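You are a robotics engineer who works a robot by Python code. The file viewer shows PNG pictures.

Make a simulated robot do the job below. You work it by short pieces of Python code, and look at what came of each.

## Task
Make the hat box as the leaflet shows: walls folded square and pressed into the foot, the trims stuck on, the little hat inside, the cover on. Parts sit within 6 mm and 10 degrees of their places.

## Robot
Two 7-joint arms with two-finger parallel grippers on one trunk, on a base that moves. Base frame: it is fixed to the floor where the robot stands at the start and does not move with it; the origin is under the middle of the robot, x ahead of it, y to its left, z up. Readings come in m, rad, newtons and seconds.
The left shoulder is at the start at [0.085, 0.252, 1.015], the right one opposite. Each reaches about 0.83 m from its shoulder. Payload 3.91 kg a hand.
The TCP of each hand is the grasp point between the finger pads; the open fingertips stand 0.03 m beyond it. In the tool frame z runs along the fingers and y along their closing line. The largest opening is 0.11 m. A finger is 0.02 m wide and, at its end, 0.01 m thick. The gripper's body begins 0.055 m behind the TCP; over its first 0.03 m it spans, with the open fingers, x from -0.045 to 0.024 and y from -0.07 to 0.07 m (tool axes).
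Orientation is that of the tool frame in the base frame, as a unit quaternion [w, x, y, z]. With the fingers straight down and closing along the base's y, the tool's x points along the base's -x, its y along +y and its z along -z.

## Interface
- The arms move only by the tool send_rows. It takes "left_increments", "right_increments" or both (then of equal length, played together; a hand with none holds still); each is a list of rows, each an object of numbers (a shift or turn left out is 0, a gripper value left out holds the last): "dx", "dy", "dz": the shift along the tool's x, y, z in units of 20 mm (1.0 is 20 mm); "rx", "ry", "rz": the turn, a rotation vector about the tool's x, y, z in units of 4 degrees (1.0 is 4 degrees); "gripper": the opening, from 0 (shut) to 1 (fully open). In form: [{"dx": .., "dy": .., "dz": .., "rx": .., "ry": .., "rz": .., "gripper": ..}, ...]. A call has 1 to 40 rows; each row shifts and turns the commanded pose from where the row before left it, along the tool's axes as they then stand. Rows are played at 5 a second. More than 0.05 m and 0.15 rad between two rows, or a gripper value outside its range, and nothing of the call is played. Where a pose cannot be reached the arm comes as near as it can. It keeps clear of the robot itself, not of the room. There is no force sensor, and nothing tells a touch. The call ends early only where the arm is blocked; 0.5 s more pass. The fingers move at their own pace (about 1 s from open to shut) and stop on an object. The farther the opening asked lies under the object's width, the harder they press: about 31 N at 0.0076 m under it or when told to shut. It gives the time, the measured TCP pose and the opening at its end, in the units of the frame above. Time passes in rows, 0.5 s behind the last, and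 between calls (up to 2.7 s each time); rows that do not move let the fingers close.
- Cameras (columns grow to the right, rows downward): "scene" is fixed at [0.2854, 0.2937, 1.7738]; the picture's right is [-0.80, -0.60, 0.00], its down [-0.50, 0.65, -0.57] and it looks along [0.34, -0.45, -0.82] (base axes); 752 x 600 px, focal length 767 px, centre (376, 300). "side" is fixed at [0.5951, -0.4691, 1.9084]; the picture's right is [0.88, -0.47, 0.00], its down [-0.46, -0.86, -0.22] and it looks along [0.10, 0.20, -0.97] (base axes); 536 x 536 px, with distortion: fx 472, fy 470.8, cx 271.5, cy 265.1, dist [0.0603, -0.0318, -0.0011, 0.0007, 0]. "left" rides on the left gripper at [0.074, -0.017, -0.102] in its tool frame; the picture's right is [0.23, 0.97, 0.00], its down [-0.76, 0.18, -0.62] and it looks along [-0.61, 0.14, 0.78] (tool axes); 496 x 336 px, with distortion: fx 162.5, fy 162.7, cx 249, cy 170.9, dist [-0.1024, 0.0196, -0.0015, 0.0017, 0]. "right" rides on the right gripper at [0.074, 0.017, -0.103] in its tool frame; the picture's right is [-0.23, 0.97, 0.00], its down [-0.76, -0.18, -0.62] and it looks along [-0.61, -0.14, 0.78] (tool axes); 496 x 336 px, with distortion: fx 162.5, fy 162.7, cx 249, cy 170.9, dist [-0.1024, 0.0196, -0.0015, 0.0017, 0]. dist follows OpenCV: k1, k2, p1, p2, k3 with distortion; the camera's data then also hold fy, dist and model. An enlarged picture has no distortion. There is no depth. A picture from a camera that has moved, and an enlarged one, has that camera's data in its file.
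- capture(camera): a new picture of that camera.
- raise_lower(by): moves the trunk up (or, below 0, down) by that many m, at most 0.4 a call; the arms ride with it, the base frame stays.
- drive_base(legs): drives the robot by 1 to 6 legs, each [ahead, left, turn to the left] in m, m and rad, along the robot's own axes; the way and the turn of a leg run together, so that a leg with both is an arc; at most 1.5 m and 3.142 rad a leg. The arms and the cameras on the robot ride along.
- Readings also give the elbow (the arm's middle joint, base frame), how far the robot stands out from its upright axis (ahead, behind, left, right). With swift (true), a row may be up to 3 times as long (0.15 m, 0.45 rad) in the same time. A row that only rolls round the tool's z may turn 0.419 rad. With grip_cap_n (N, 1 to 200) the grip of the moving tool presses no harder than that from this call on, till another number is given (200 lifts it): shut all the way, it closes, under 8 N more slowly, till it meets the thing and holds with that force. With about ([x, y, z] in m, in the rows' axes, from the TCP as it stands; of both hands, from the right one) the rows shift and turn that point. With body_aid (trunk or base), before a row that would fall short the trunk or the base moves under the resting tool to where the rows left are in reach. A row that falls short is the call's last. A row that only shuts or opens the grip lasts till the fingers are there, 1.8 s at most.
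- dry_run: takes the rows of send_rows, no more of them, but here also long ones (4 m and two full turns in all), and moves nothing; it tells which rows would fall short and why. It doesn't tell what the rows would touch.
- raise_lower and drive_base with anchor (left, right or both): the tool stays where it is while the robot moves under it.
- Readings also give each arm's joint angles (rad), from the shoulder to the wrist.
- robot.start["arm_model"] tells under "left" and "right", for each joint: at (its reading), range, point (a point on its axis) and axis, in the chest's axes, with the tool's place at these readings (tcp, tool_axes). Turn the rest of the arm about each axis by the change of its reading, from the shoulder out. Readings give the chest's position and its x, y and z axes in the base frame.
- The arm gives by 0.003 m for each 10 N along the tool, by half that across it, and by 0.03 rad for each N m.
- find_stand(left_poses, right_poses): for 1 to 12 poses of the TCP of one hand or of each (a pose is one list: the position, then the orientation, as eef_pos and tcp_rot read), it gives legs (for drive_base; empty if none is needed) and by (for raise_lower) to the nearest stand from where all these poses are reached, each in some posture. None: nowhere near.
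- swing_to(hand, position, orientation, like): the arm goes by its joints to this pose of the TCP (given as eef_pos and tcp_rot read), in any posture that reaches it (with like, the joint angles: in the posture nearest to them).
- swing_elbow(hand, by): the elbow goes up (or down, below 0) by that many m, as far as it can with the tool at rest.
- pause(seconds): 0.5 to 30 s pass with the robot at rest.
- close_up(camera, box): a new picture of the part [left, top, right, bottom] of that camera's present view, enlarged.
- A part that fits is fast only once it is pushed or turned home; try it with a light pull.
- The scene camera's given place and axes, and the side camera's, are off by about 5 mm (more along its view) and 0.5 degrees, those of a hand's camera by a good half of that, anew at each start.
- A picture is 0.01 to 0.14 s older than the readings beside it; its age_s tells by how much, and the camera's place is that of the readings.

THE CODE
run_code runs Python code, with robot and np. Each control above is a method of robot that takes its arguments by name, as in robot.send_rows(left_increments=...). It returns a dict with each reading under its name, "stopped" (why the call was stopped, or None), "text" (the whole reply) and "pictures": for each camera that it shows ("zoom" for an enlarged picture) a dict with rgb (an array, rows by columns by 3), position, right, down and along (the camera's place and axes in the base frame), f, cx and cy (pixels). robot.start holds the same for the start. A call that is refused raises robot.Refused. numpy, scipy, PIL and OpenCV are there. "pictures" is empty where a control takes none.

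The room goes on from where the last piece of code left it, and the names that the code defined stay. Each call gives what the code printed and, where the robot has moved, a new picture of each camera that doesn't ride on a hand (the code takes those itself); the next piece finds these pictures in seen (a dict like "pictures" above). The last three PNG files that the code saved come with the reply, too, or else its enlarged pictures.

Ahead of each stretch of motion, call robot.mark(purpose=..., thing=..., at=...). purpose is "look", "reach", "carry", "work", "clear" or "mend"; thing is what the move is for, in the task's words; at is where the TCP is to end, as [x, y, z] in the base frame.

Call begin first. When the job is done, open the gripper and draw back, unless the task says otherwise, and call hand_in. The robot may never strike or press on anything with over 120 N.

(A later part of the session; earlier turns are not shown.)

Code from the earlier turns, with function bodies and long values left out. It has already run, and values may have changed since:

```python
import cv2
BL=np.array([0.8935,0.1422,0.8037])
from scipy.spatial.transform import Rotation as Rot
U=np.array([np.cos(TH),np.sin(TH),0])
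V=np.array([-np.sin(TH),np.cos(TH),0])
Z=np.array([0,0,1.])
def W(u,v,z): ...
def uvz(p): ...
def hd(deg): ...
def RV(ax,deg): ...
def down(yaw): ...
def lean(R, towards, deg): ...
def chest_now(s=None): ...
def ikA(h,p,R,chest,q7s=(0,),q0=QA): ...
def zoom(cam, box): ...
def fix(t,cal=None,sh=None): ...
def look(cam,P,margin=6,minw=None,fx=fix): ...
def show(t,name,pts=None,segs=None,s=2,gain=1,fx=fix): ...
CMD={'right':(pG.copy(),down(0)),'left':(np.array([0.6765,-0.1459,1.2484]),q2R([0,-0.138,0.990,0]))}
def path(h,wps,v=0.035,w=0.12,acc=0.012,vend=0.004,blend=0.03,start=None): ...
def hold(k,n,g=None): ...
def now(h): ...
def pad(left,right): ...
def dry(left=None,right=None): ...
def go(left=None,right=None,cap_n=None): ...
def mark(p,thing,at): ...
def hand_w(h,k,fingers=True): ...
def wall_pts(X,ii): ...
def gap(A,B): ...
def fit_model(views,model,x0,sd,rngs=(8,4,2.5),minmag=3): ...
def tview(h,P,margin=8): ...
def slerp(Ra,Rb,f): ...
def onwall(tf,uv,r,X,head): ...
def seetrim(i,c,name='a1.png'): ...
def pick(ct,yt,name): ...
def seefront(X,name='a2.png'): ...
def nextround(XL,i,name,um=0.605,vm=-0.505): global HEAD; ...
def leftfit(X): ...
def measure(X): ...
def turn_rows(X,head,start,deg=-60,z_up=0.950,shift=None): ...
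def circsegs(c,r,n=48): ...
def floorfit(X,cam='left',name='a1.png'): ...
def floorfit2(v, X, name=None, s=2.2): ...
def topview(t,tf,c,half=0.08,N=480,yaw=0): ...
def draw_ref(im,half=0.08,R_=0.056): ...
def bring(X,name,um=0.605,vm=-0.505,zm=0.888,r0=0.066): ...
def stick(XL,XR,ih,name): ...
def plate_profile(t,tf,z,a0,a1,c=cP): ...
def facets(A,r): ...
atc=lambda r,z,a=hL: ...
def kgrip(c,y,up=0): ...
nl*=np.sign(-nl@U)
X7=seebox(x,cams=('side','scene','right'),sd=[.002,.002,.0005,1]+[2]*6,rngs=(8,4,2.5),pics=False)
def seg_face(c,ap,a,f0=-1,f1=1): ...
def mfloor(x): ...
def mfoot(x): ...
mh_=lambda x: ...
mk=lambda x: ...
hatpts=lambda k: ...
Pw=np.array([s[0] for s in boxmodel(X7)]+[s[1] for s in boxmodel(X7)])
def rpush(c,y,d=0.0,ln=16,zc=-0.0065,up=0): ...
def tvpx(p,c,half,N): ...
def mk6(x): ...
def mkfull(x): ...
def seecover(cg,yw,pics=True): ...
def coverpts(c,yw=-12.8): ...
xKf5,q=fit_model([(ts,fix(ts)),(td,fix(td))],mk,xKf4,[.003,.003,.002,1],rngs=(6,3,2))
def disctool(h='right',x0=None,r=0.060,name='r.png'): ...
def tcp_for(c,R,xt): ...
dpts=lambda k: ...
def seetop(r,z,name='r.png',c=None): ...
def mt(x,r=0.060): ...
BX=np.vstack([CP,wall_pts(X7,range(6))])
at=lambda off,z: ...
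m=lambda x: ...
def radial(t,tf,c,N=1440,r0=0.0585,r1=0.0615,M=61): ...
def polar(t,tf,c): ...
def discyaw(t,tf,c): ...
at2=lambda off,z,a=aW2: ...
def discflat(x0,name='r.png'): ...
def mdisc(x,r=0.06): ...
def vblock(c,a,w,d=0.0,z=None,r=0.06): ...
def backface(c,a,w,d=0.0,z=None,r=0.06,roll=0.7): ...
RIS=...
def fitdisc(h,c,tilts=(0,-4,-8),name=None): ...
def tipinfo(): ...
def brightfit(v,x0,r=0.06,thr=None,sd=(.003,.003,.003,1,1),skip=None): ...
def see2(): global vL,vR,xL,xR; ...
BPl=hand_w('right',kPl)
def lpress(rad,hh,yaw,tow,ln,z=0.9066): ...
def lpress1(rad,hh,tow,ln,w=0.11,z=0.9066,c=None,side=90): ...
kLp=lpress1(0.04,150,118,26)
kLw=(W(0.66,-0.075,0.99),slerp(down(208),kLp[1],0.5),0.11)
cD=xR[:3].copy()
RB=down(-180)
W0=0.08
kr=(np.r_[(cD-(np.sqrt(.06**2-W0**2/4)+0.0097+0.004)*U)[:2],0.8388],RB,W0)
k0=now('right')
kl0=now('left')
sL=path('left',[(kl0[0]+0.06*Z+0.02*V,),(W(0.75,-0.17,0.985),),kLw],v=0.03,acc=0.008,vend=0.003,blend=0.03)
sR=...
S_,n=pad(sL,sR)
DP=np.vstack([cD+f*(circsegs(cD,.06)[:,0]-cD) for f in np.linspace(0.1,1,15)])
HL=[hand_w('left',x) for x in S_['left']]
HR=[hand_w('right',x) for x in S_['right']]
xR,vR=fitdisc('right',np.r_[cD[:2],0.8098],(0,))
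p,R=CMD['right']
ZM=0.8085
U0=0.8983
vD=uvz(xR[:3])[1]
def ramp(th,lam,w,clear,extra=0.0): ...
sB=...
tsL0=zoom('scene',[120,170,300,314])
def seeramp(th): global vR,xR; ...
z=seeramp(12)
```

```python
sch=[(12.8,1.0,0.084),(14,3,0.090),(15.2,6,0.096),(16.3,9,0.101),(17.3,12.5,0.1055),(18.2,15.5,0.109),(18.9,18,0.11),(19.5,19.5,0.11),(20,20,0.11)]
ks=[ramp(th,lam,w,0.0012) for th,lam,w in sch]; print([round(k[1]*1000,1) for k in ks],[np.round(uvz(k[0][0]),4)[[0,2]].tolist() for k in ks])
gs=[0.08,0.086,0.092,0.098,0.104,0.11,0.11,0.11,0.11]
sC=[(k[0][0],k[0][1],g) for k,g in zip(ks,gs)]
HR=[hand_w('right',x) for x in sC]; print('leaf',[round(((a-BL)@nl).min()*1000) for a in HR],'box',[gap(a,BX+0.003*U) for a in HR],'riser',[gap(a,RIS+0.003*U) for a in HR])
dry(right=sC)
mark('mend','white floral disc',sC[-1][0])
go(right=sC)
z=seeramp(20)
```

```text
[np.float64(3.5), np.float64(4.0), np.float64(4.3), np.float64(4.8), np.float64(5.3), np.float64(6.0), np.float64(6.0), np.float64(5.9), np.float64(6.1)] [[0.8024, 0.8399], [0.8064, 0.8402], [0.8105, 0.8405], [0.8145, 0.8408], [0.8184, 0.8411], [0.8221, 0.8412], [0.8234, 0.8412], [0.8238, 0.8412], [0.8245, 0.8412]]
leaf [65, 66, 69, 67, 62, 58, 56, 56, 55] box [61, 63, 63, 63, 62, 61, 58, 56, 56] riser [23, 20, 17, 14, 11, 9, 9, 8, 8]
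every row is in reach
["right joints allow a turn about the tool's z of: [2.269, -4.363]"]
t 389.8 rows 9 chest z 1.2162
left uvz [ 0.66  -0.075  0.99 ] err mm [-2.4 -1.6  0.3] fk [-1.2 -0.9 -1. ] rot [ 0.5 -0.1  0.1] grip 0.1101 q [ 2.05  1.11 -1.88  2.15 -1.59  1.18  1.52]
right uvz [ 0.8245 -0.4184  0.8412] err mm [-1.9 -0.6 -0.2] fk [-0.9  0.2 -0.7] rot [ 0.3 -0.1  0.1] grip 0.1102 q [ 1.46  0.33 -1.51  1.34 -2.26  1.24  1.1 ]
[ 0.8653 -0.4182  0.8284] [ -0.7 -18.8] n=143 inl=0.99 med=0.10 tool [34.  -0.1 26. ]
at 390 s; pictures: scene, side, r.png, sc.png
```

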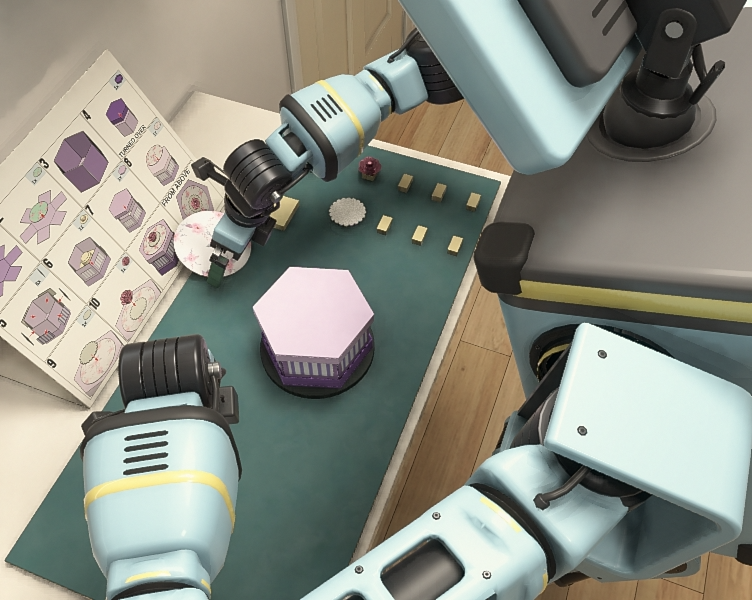

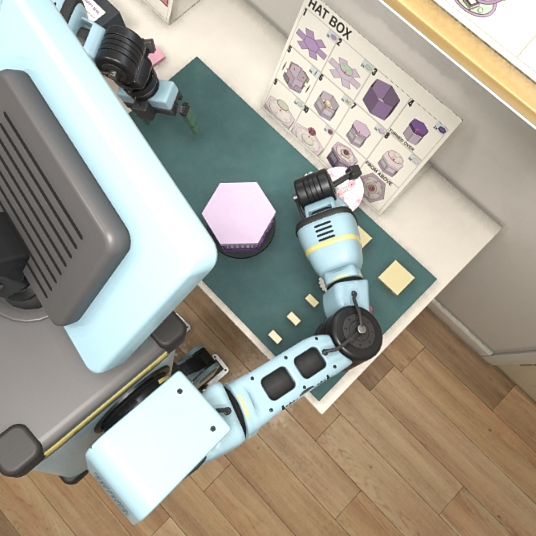

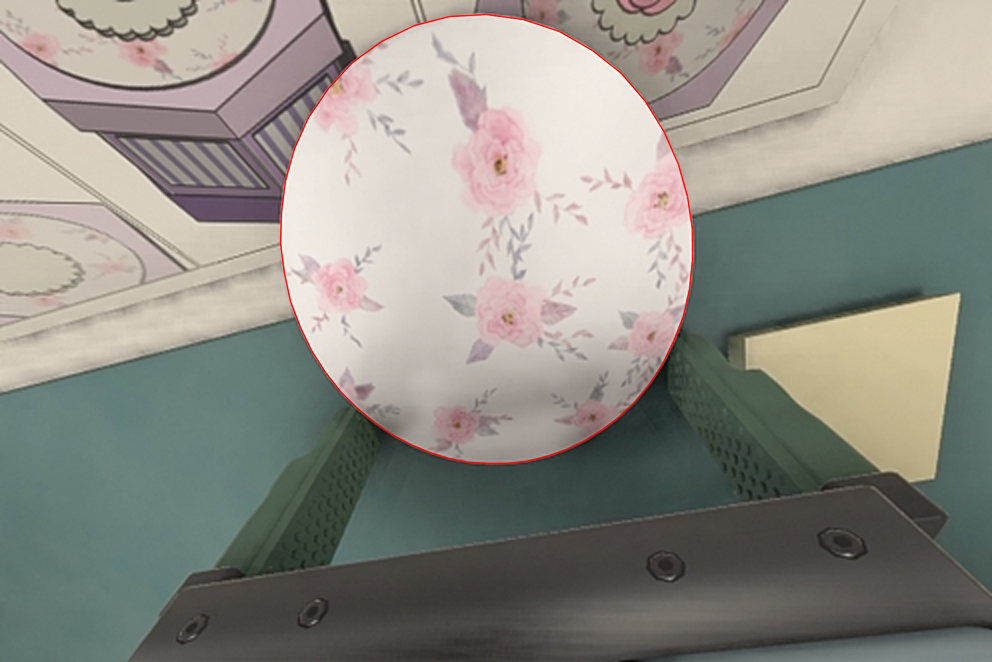

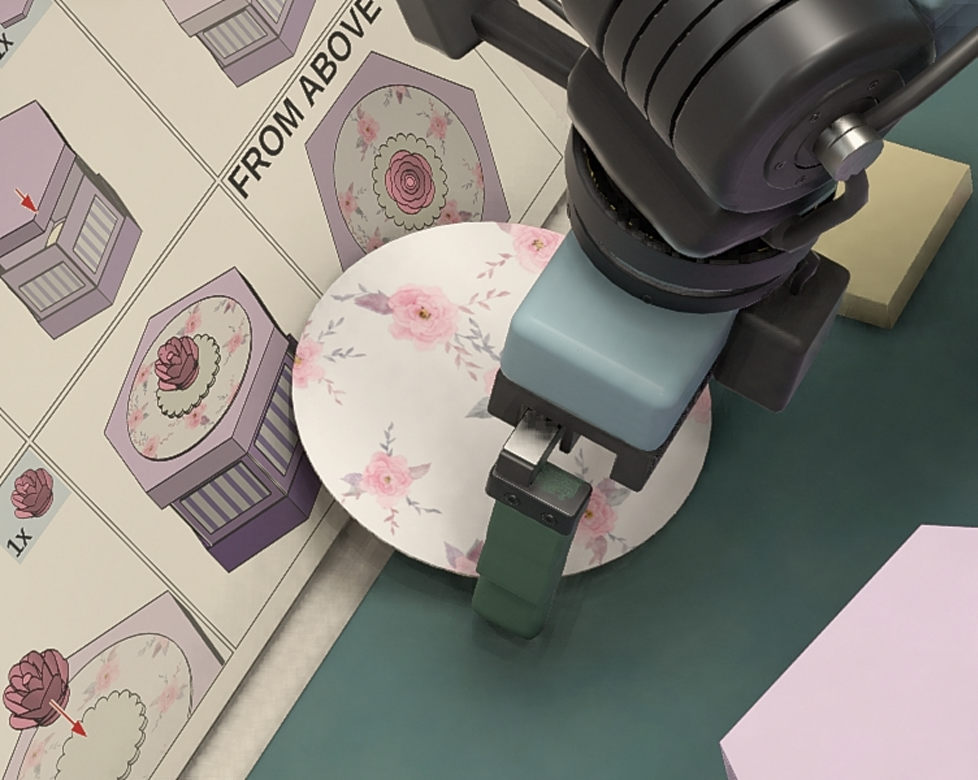

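```python
def tiltyaw(v,x):
    Rt=Rot.from_rotvec(np.radians(x[3])*U+np.radians(x[4])*V).as_matrix(); tf=dict(v[1])
    tf['position']=x[:3]+Rt.T@(tf['position']-x[:3])
    for k in('right','down','along'): tf[k]=Rt.T@tf[k]
    y=discyaw(v[0],tf,x[:3]); xa=-(Rt.T@CMD['right'][1][:,0]); a=np.degrees(np.arctan2(xa@V,xa@U))
    print('disc yaw',y,'hand side',round(a,1),'a_disc',round((a-y[0])%360,1),'mod 7.5',round((a-y[0])%7.5,2)); return y[0],a
yD,aH=tiltyaw(vR,xR)
```

```text
disc yaw (np.float32(151.42706), np.float32(0.94925284)) hand side 179.9 a_disc 28.4 mod 7.5 5.94
at 390 s; pictures: none, as the robot has not moved
```

```python
p,R=CMD['right']; nD=-R[:,2]; s=[]
for f in (0.6,1.0):
    Q=RV(nD,-2.0*f); s.append((xR[:3]+Q@(p-xR[:3])+0.0004*f*R[:,0]-0.0002*Z,Q@R,0.11))
mark('mend','white floral disc',s[-1][0])
go(right=s); z=seeramp(19); yD,aH=tiltyaw(vR,xR)
if 2.3<(aH-yD)%7.5<5.3:
    go(right=hold(now('right'),4,0.1055),cap_n=6); z=seeramp(19)
```

```text
["right joints allow a turn about the tool's z of: [2.269, -4.363]"]
t 390.5 rows 2 chest z 1.2161
left uvz [ 0.66  -0.075  0.99 ] err mm [-2.2 -1.7  0.2] fk [-1.2 -0.9 -1.1] rot [ 0.5 -0.1  0.1] grip 0.1101 q [ 2.05  1.11 -1.88  2.15 -1.59  1.18  1.52]
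right uvz [ 0.8249 -0.4172  0.8412] err mm [-0.6  0.7 -1.1] fk [-0.4  0.6 -0.5] rot [ 0.3 -0.2  0.1] grip 0.1102 q [ 1.46  0.32 -1.5   1.34 -2.26  1.24  1.14]
[ 0.8656 -0.4182  0.8289] [ -0.7 -19.1] n=144 inl=0.99 med=0.09 tool [34.1 -0.1 25.5]
disc yaw (np.float32(149.67523), np.float32(0.9486179)) hand side 177.9 a_disc 28.2 mod 7.5 5.7
at 390 s; pictures: scene, side, r.png, sc.png
```

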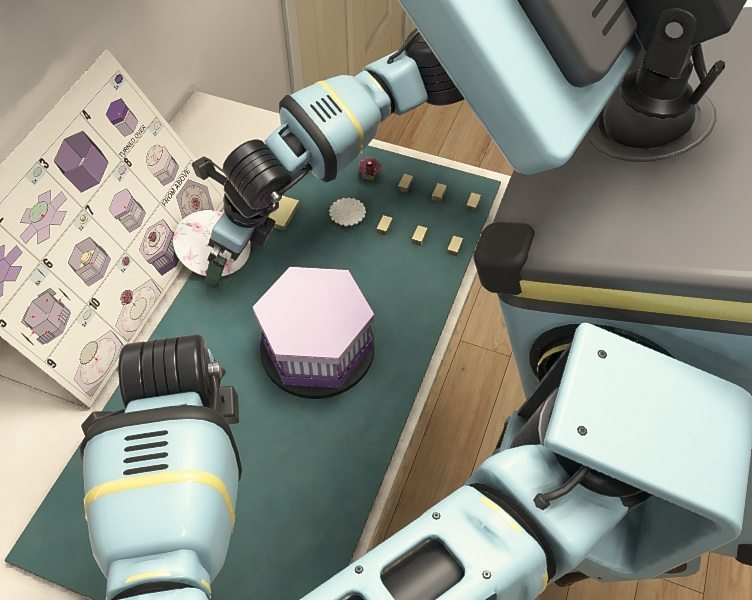

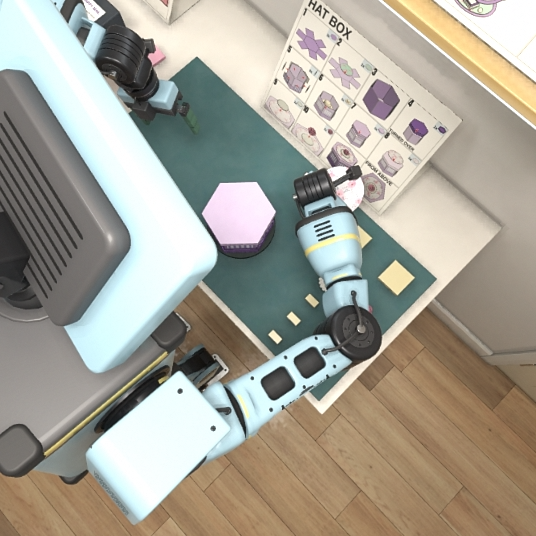

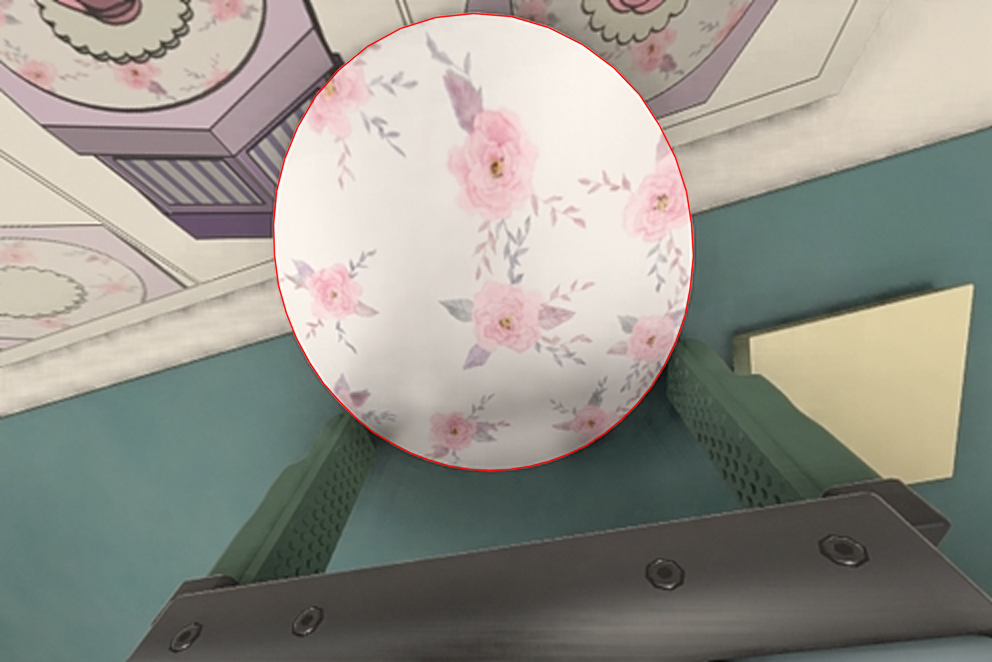

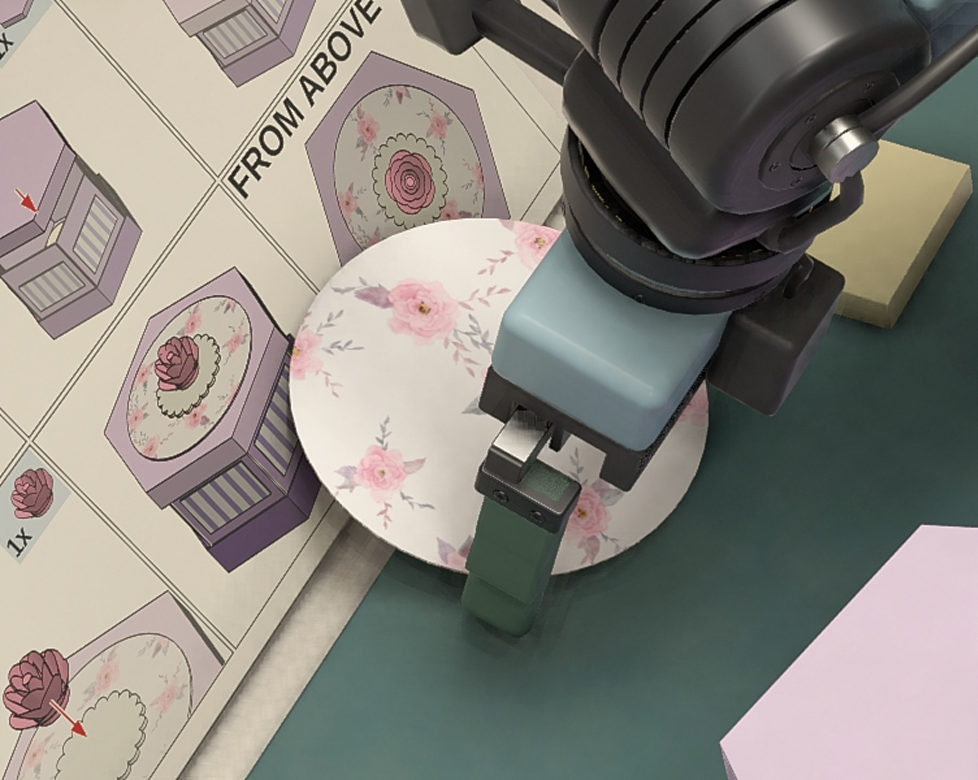

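```python
mark('mend','white floral disc',CMD['right'][0])
go(right=hold(now('right'),4,0.106),cap_n=6); z=seeramp(19); yD,aH=tiltyaw(vR,xR)
```

```text
["right joints allow a turn about the tool's z of: [2.269, -4.363]"]
t 391.4 rows 4 chest z 1.2161
left uvz [ 0.66  -0.075  0.99 ] err mm [-2.3 -1.8  0.2] fk [-1.2 -0.9 -1.1] rot [ 0.5 -0.1  0.1] grip 0.1101 q [ 2.05  1.11 -1.88  2.15 -1.59  1.18  1.52]
right uvz [ 0.8249 -0.4172  0.8412] err mm [-0.1  0.8 -0.9] fk [-0.1  0.3 -0.6] rot [ 0.3 -0.2  0.1] grip 0.1091 q [ 1.46  0.32 -1.5   1.34 -2.26  1.24  1.14]
[ 0.8654 -0.4182  0.8289] [ -0.6 -19.3] n=143 inl=0.99 med=0.09 tool [33.9 -0.1 25.4]
disc yaw (np.float32(149.70825), np.float32(0.9476849)) hand side 177.9 a_disc 28.2 mod 7.5 5.68
at 391 s; pictures: scene, side, r.png, sc.png
```

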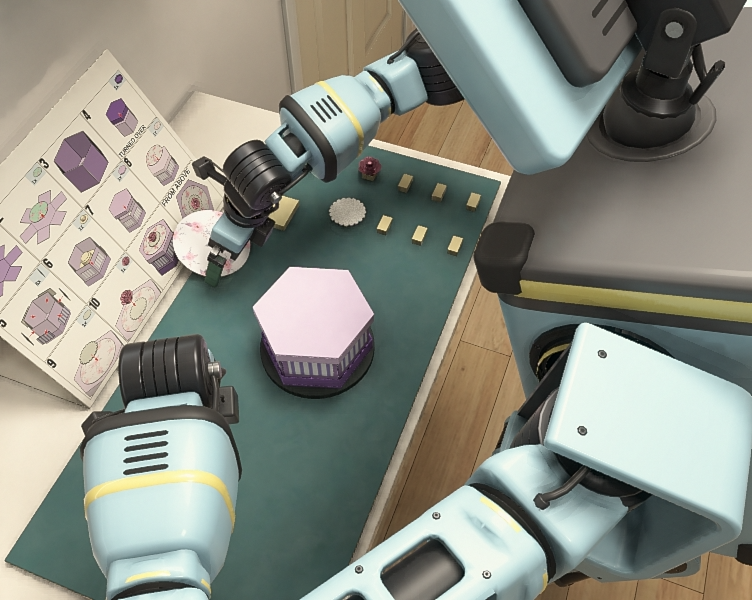

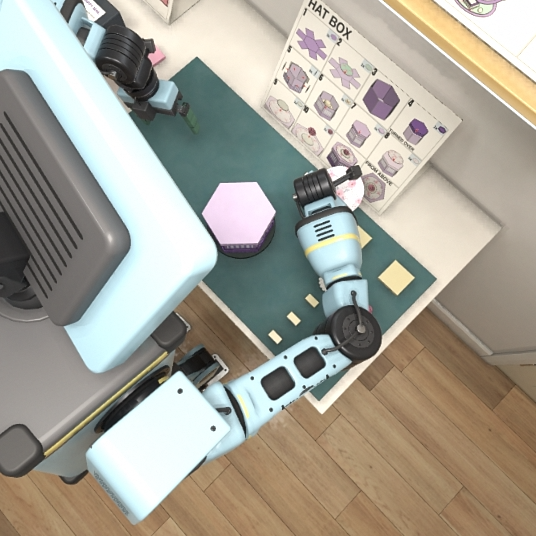

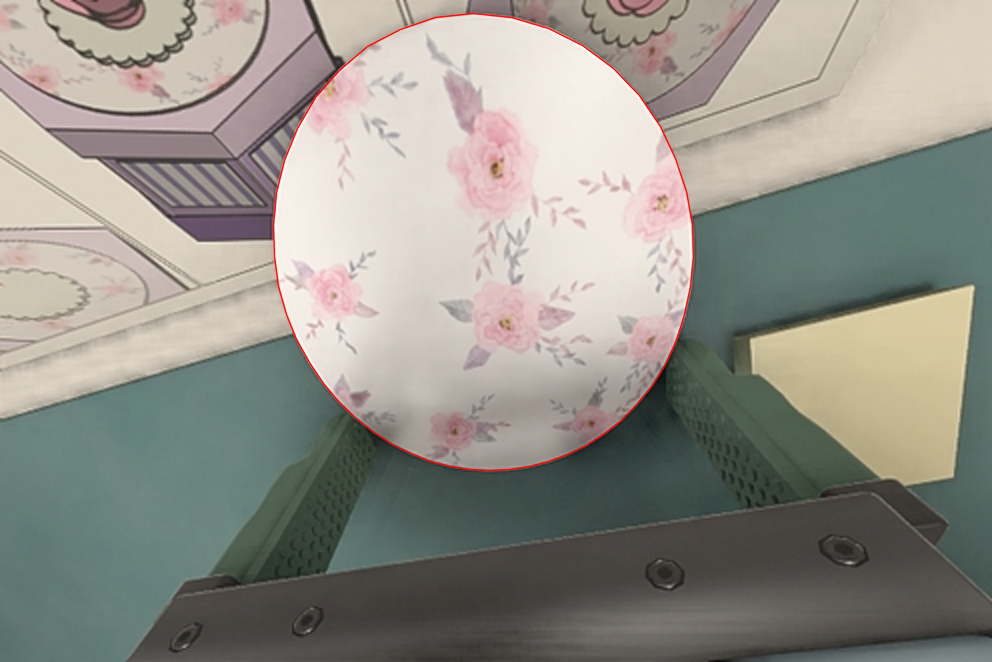

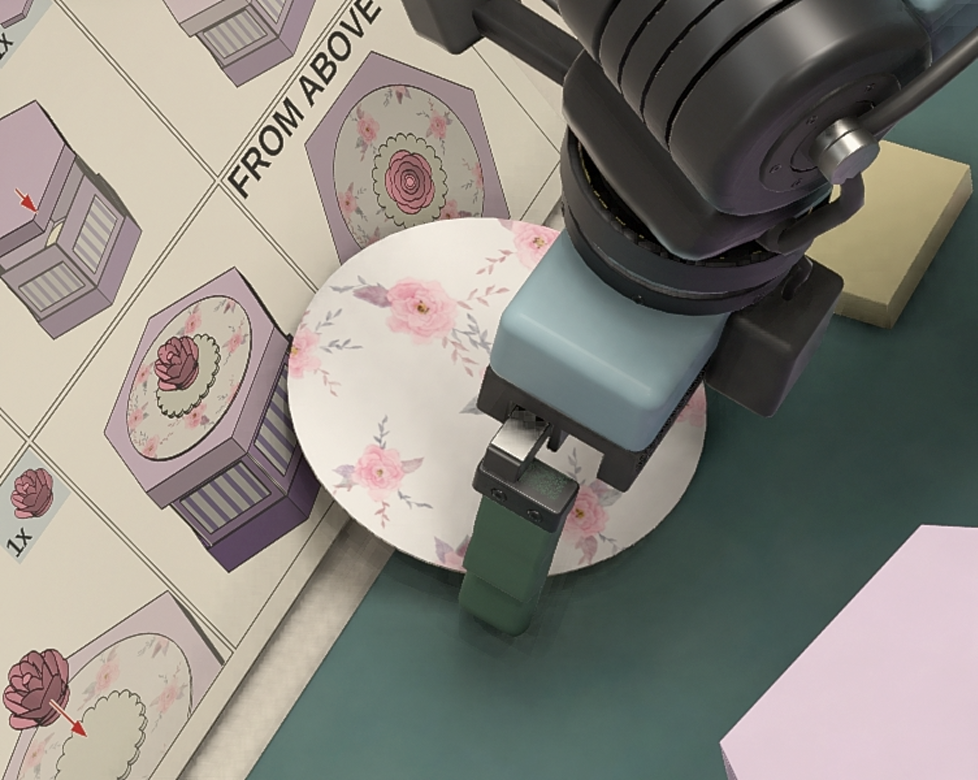

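```python
p,R=CMD['right']; nD=-R[:,2]; RLv=down(-178)
s=path('right',[(p+0.012*nD,R,0.106),(p+0.045*Z-0.028*U,RLv,0.106)],v=0.012,w=0.07,acc=0.003,vend=0.005,blend=0.006)
dpts=lambda k:k[0]+(np.array([0.0339,0,0.0254])+np.array([[0.06*np.cos(t),0.06*np.sin(t),0.0013] for t in np.linspace(0,6.28,60)]))@k[1].T
print(len(s),'leaf',[round(((dpts(k)-BL)@nl).min()*1000) for k in s],'low',[round(dpts(k)[:,2].min(),3) for k in s])
mark('carry','white floral disc',s[-1][0])
go(right=s)
xt,vG=disctool(x0=[0.0339,0,0.0254])
P_=np.vstack([mk(xKf5).reshape(-1,3),Pw]); ts=look('scene',P_,margin=15); td=look('side',P_,margin=10)
xKf6,q=fit_model([(ts,fix(ts)),(td,fix(td))],mk,xKf5+np.r_[0.003*U,0],[.003,.003,.001,1],rngs=(10,5,2.5)); print('cover',uvz(xKf6[:3]),xKf6[3],q)
show(ts,'sc.png',segs=list(mk(xKf6)),s=1.2,gain=1.2)
```

```text
10 leaf [4, 7, 11, 14, 18, 22, 26, 30, 33, 36] low [np.float64(0.809), np.float64(0.812), np.float64(0.817), np.float64(0.823), np.float64(0.83), np.float64(0.838), np.float64(0.845), np.float64(0.851), np.float64(0.856), np.float64(0.859)]
["right joints allow a turn about the tool's z of: [2.443, -3.84]"]
t 393.7 rows 10 chest z 1.2162
left uvz [ 0.66  -0.075  0.99 ] err mm [-2.2 -1.7  0.2] fk [-1.1 -0.9 -1. ] rot [ 0.5 -0.1  0.1] grip 0.1101 q [ 2.05  1.11 -1.88  2.15 -1.59  1.18  1.52]
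right uvz [ 0.7969 -0.4172  0.8862] err mm [-0.7  0.6  0.4] fk [-0.2  0.  -0.1] rot [ 0.1 -0.1  0.1] grip 0.1091 q [ 1.54  0.28 -1.42  1.24 -1.9   1.51  0.9 ]
in tool mm [33.8 -0.  25.6] tilt [-0.5 -0.6] n=143 inl=0.94 med=0.14 world [ 0.8306 -0.416   0.8606]
cover [ 0.6392 -0.3129  0.9053] -12.876400646667904 n=425 inl=0.85 med=0.33
at 394 s; pictures: scene, side, r.png, sc.png
```

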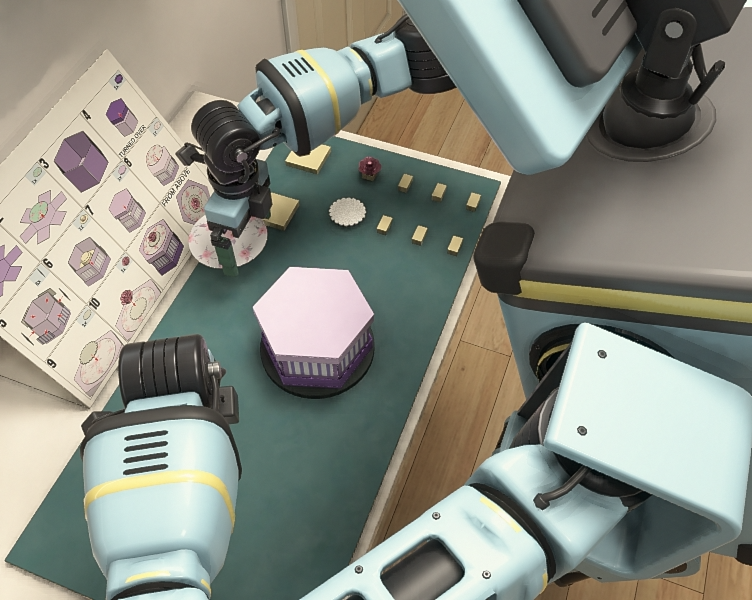

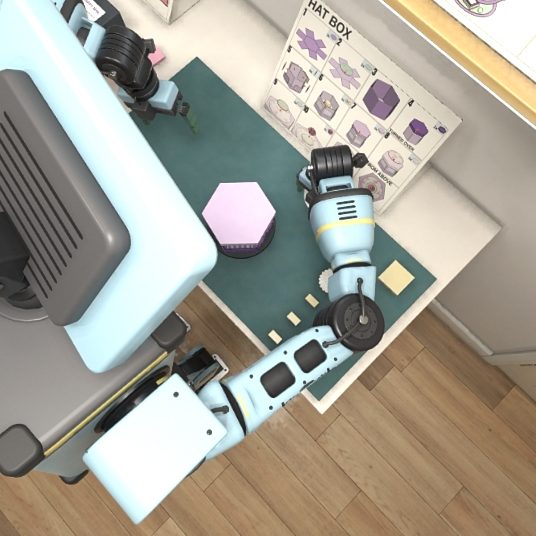

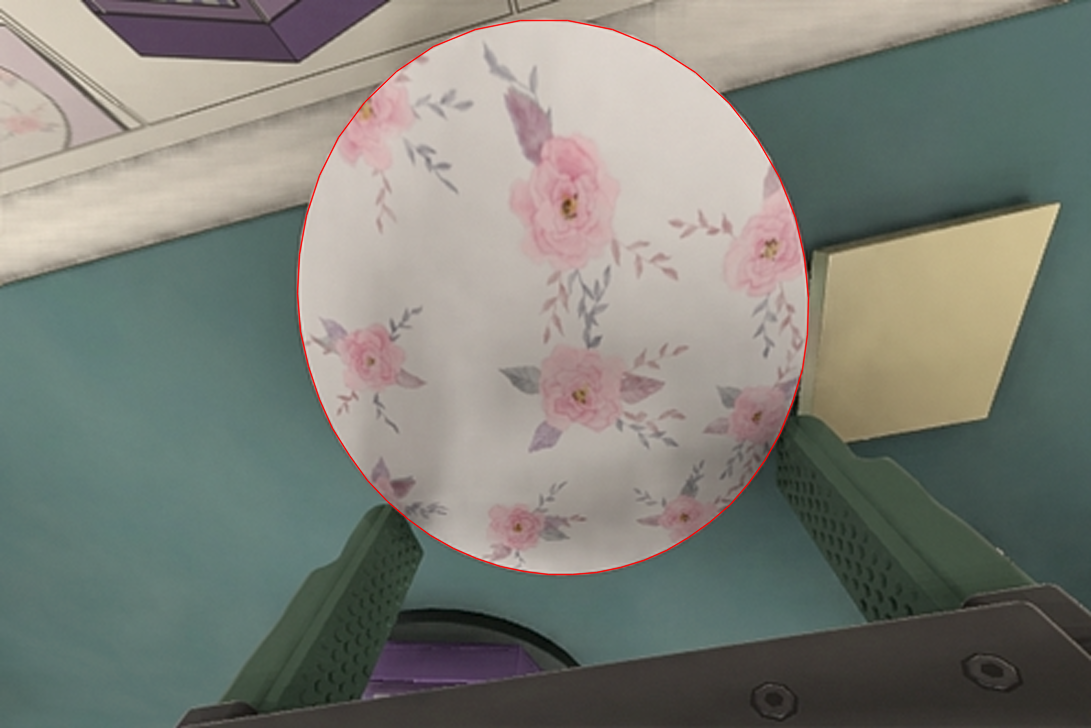

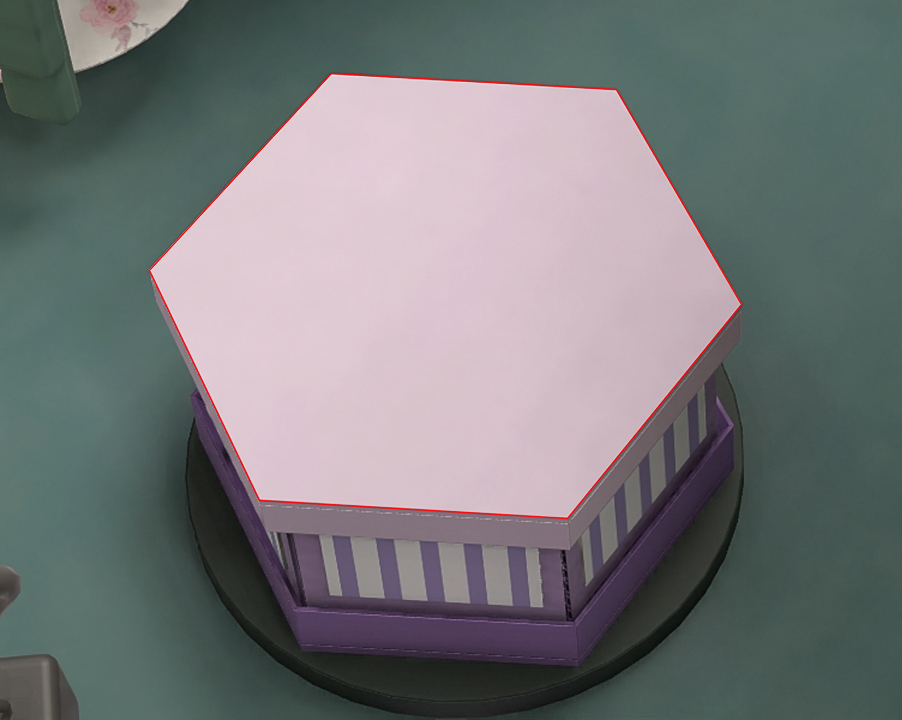

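```python
cCov=W(0.6388,-0.3102,0.9053); aP=15.3; RPl=down(aP)
def byDisc(c,y): R=down(y); return (c-R@xt[:3],R,0.106)
cN=CMD['right'][0]+CMD['right'][1]@xt[:3]
wp=[byDisc(W(0.812,-0.41,0.925),-150),byDisc(W(0.76,-0.385,0.94),-100),byDisc(W(0.70,-0.35,0.94),-50),byDisc(np.r_[(cCov+0.01*hd(-30))[:2],0.934],2),byDisc(np.r_[cCov[:2],0.918],aP)]
sR=path('right',wp,v=0.025,w=0.125,acc=0.004,vend=0.002,blend=0.02)
cCovL=cCov+0.001*U-0.002*V+0.0015*Z
kLp=lpress1(0.04,150,116,26,c=cCovL,z=0.9066+0.0015); kLh=(kLp[0]+0.022*Z+0.022*hd(125),kLp[1],0.11)
sL=path('left',[(kLh[0]+0.03*Z+0.05*hd(80),slerp(now('left')[1],kLh[1],.8)),kLh],v=0.018,acc=0.004,vend=0.002,blend=0.03)
sL=hold(now('left'),len(sR)-len(sL))+sL
CP=coverpts(xKf6[:3]); BX=np.vstack([CP,wall_pts(X7,range(6))+0.0025*U])
HL=[hand_w('left',x) for x in sL]; HR=[hand_w('right',x) for x in sR]; print(len(sR))
print('hands',[gap(a,b) for a,b in zip(HL,HR)]); print('L-disc',[gap(a,dpts(k)) for a,k in zip(HL,sR)][-10:])
print('L-box',[gap(a,BX) for a in HL][-10:]); print('R-box',[gap(np.vstack([a,dpts(k)]),BX) for a,k in zip(HR,sR)])
print('R-leaf',min(round(((np.vstack([a,dpts(k)])-BL)@nl).min()*1000) for a,k in zip(HR,sR)))
kPl=byDisc(np.r_[cCov[:2],0.9105],aP); print('final hands',gap(hand_w('left',kLp),hand_w('right',kPl)))
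dry(sL+[kLp],sR+[kPl])
```

```text
35
hands [224, 224, 223, 222, 222, 223, 222, 221, 220, 221, 224, 228, 222, 210, 197, 184, 173, 164, 155, 144, 135, 126, 116, 105, 95, 85, 76, 65, 57, 52, 42, 36, 33, 31, 31]
L-disc [80, 66, 55, 42, 31, 23, 18, 15, 14, 13]
L-box [73, 67, 61, 54, 45, 39, 34, 30, 27, 25]
R-box [69, 70, 69, 65, 59, 52, 48, 43, 37, 34, 33, 31, 33, 33, 34, 34, 34, 34, 34, 34, 34, 33, 32, 31, 28, 27, 26, 25, 25, 23, 19, 15, 12, 10, 8]
R-leaf 37
final hands 20
every row is in reach
at 394 s; pictures: scene, side
```

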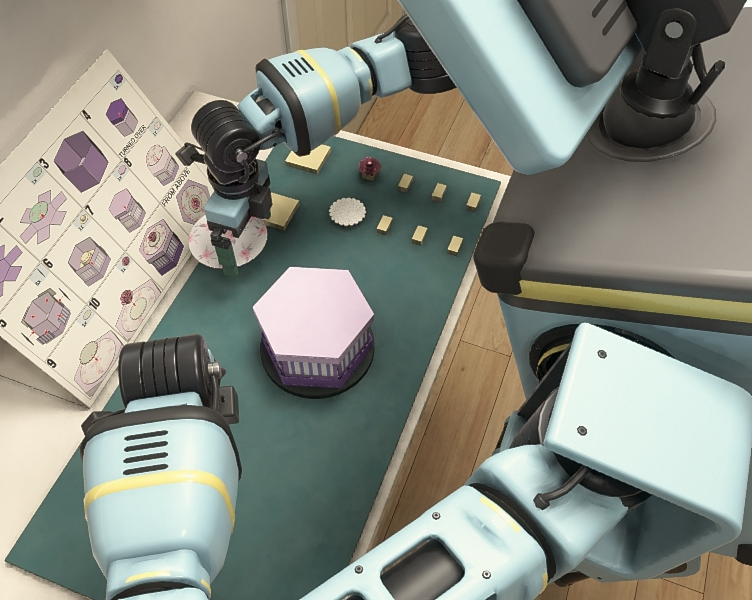

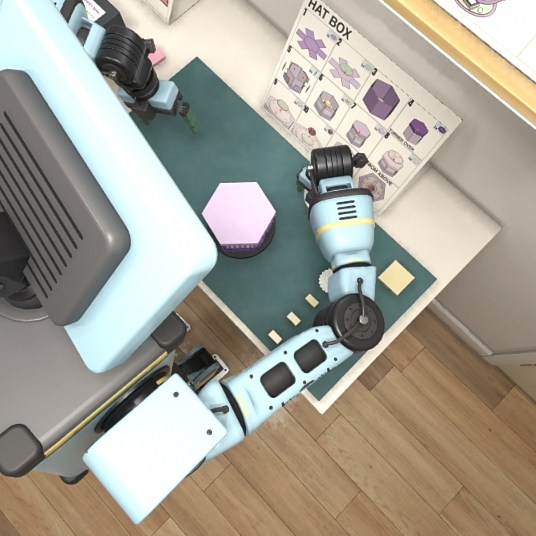

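```python
mark('carry','white floral disc',sR[-1][0])
go(sL,sR)
xt,vG=disctool(x0=xt[:3])
p,R=CMD['right']; cN=p+R@xt[:3]; print('disc yaw',discyaw(vG[0],vG[1],cN))
vR=tview('right',np.vstack([mk(np.r_[cCov,-13]).reshape(-1,3)]),margin=10)
xc,q=fit_model([vR],mk,np.r_[cCov,-13],[.003,.003,.002,1]); print('cover R',uvz(xc[:3]),xc[3].round(1),q)
show(vR[0],'r.png',segs=list(mk(xc)),fx=lambda _:vR[1],s=2.0,gain=1.2)
vL=tview('left',np.vstack([mk(np.r_[cCov,-13]).reshape(-1,3)]),margin=10)
xcl,q=fit_model([vL],mk,np.r_[cCovL,-13],[.003,.003,.002,1]); print('cover L',uvz(xcl[:3]),xcl[3].round(1),q)
show(vL[0],'l.png',segs=list(mk(xcl)),fx=lambda _:vL[1],s=2.0,gain=1.2)
```

```text
["left joints allow a turn about the tool's z of: [5.76, -0.873]", "right joints allow a turn about the tool's z of: [5.061, -1.047]"]
t 401.1 rows 35 chest z 1.2172
left uvz [ 0.5651 -0.2179  0.933 ] err mm [-3.4 -0.8 -0.1] fk [-2.3 -0.8 -0.8] rot [ 0.3 -0.1 -0.3] grip 0.1101 q [ 1.78  0.87 -1.91  2.45 -2.21  0.99  2.19]
right uvz [ 0.6714 -0.3012  0.9436] err mm [ 0.8 -0.8  0.8] fk [-0.5  0.6 -0.1] rot [ 0.2 -0.  -0.1] grip 0.1091 q [ 1.71  0.15 -1.6   1.61 -1.74  1.52 -1.94]
in tool mm [33.9 -0.1 25.7] tilt [-0.7 -0.9] n=131 inl=0.95 med=0.13 world [ 0.6387 -0.3103  0.9178]
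disc yaw (np.float32(-13.022583), np.float32(0.9544625))
cover R [ 0.6392 -0.3125  0.9052] -12.7 n=83 inl=0.92 med=0.08
cover L [ 0.6413 -0.3105  0.906 ] -12.2 n=99 inl=0.73 med=0.30
at 401 s; pictures: scene, side, r.png, l.png
```

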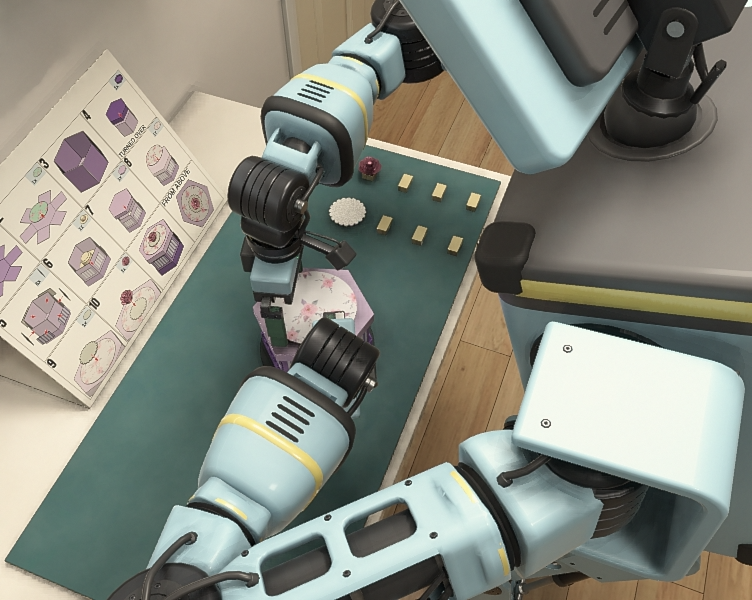

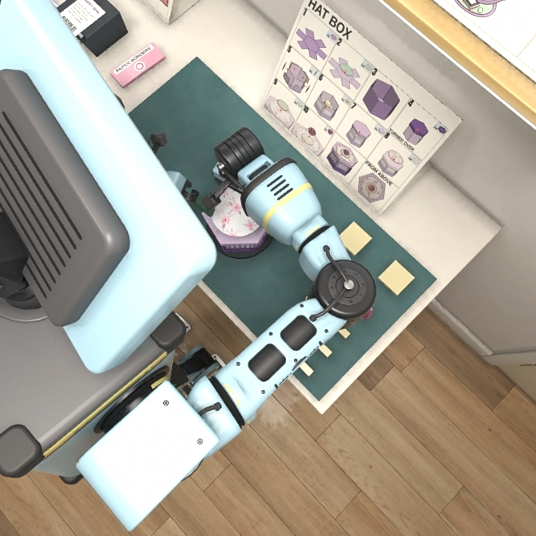

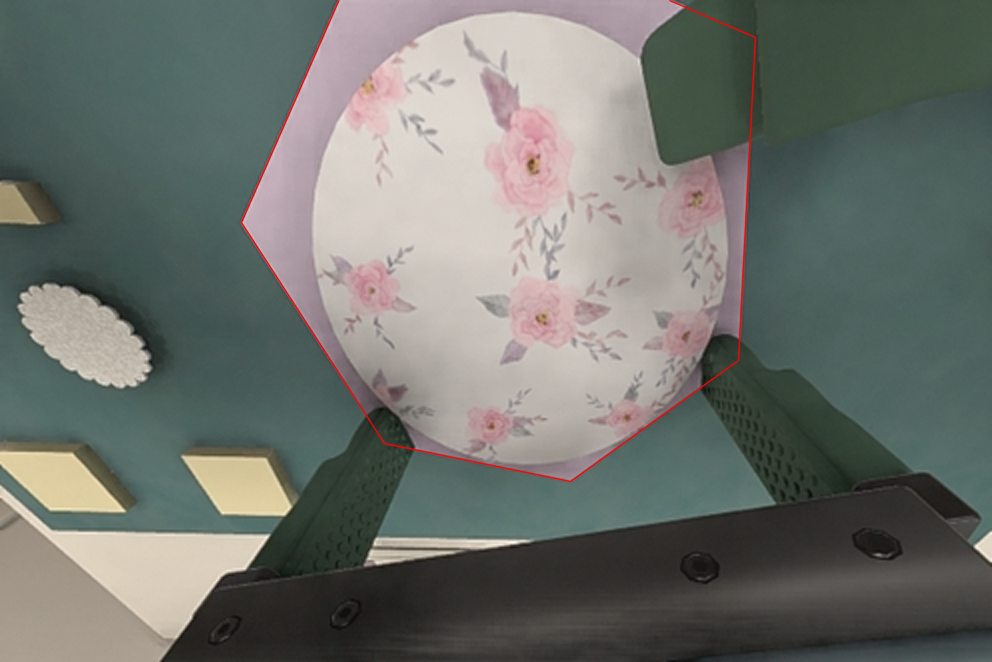

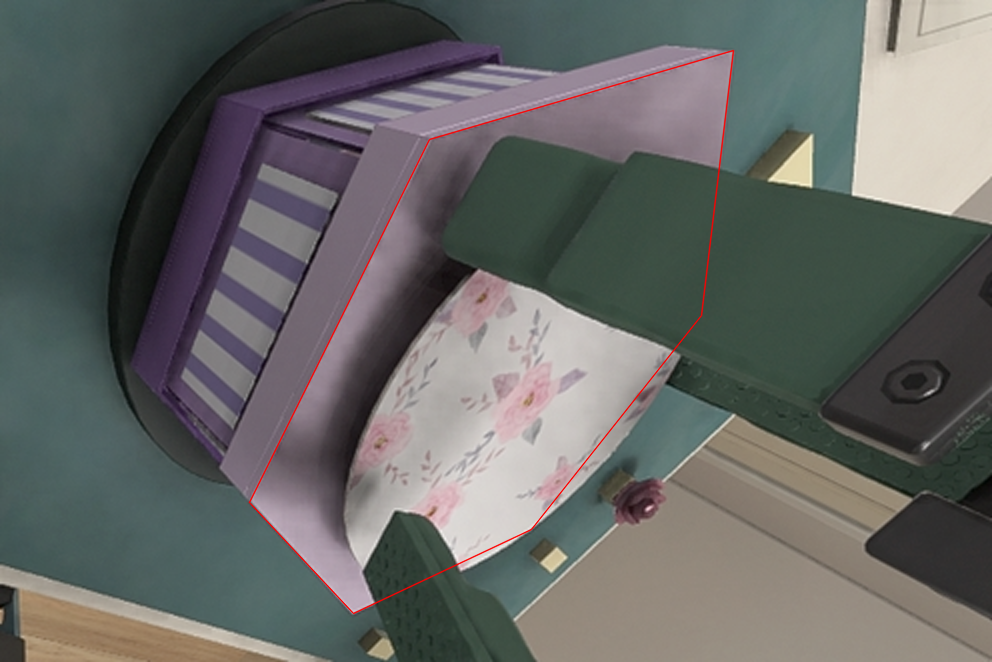

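```python
pPl=np.r_[(xc[:3]-RPl@xt[:3])[:2],0.9357]+0.0003*hd(aP)
sR=path('right',[(pPl+0.003*Z,RPl,0.106),(pPl,RPl,0.106)],v=0.004,acc=0.002,vend=0.001,blend=0.001)
kLp=lpress1(0.038,152,116,26,c=xcl[:3],z=0.9078)
sL=path('left',[(kLp[0]+0.012*Z+0.003*hd(125),kLp[1],0.11),(kLp[0]+0.006*Z,kLp[1],0.11)],v=0.007,acc=0.003,vend=0.003,blend=0.003)
n=max(len(sL),len(sR)); sR+=hold(sR[-1],n-len(sR)); sL=hold(now('left'),n-len(sL))+sL
sR+=hold(sR[-1],4,0.11); sL+=[(kLp[0]+dz*Z,kLp[1],0.11) for dz in (0.0035,0.001,-0.0012,-0.0025)]
print(len(sR),[gap(hand_w('left',a),hand_w('right',b)) for a,b in zip(sL,sR)])
mark('carry','white floral disc',pPl)
go(sL,sR)
xt,vG=disctool(x0=[0.0339,0,0.029])
p,R=CMD['right']; cN=p+R@xt[:3]
vR=tview('right',np.vstack([mk(xc).reshape(-1,3)]),margin=10)
xc,q=fit_model([vR],mk,xc,[.003,.003,.002,1]); print('cover R',uvz(xc[:3]),xc[3].round(1),q,'disc rel mm',(np.array([(cN-xc[:3])@e for e in(U,V,Z)])*1000).round(1))
vL=tview('left',np.vstack([mk(xcl).reshape(-1,3)]),margin=10); show(vL[0],'l.png',fx=lambda _:vL[1],s=2.0,gain=1.2)
```

```text
11 [31, 29, 27, 23, 19, 18, 18, 18, 18, 18, 18]
["left joints allow a turn about the tool's z of: [5.934, -1.92]", "right joints allow a turn about the tool's z of: [5.061, -1.047]"]
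t 403.5 rows 11 chest z 1.2162
left uvz [ 0.5803 -0.2365  0.9082] err mm [-1.2 -0.2  2. ] fk [-1.2 -0.   1.2] rot [-0.4 -0.5 -0.6] grip 0.1101 q [ 1.74  0.79 -1.92  2.36 -2.26  0.95  2.2 ]
right uvz [ 0.6722 -0.3034  0.9357] err mm [-0.4  1.1 -0.9] fk [-0.5 -0.1 -1.1] rot [-0.1  0.   0.1] grip 0.109 q [ 1.7   0.15 -1.61  1.61 -1.75  1.51 -1.94]
in tool mm [34.3 -0.1 26.8] tilt [ 0.1 -2.1] n=130 inl=0.98 med=0.12 world [ 0.6391 -0.3126  0.9089]
cover R [ 0.6386 -0.3126  0.9052] -12.8 n=77 inl=0.96 med=0.08 disc rel mm [ 0.5 -0.   3.7]
at 404 s; pictures: scene, side, r.png, l.png
```

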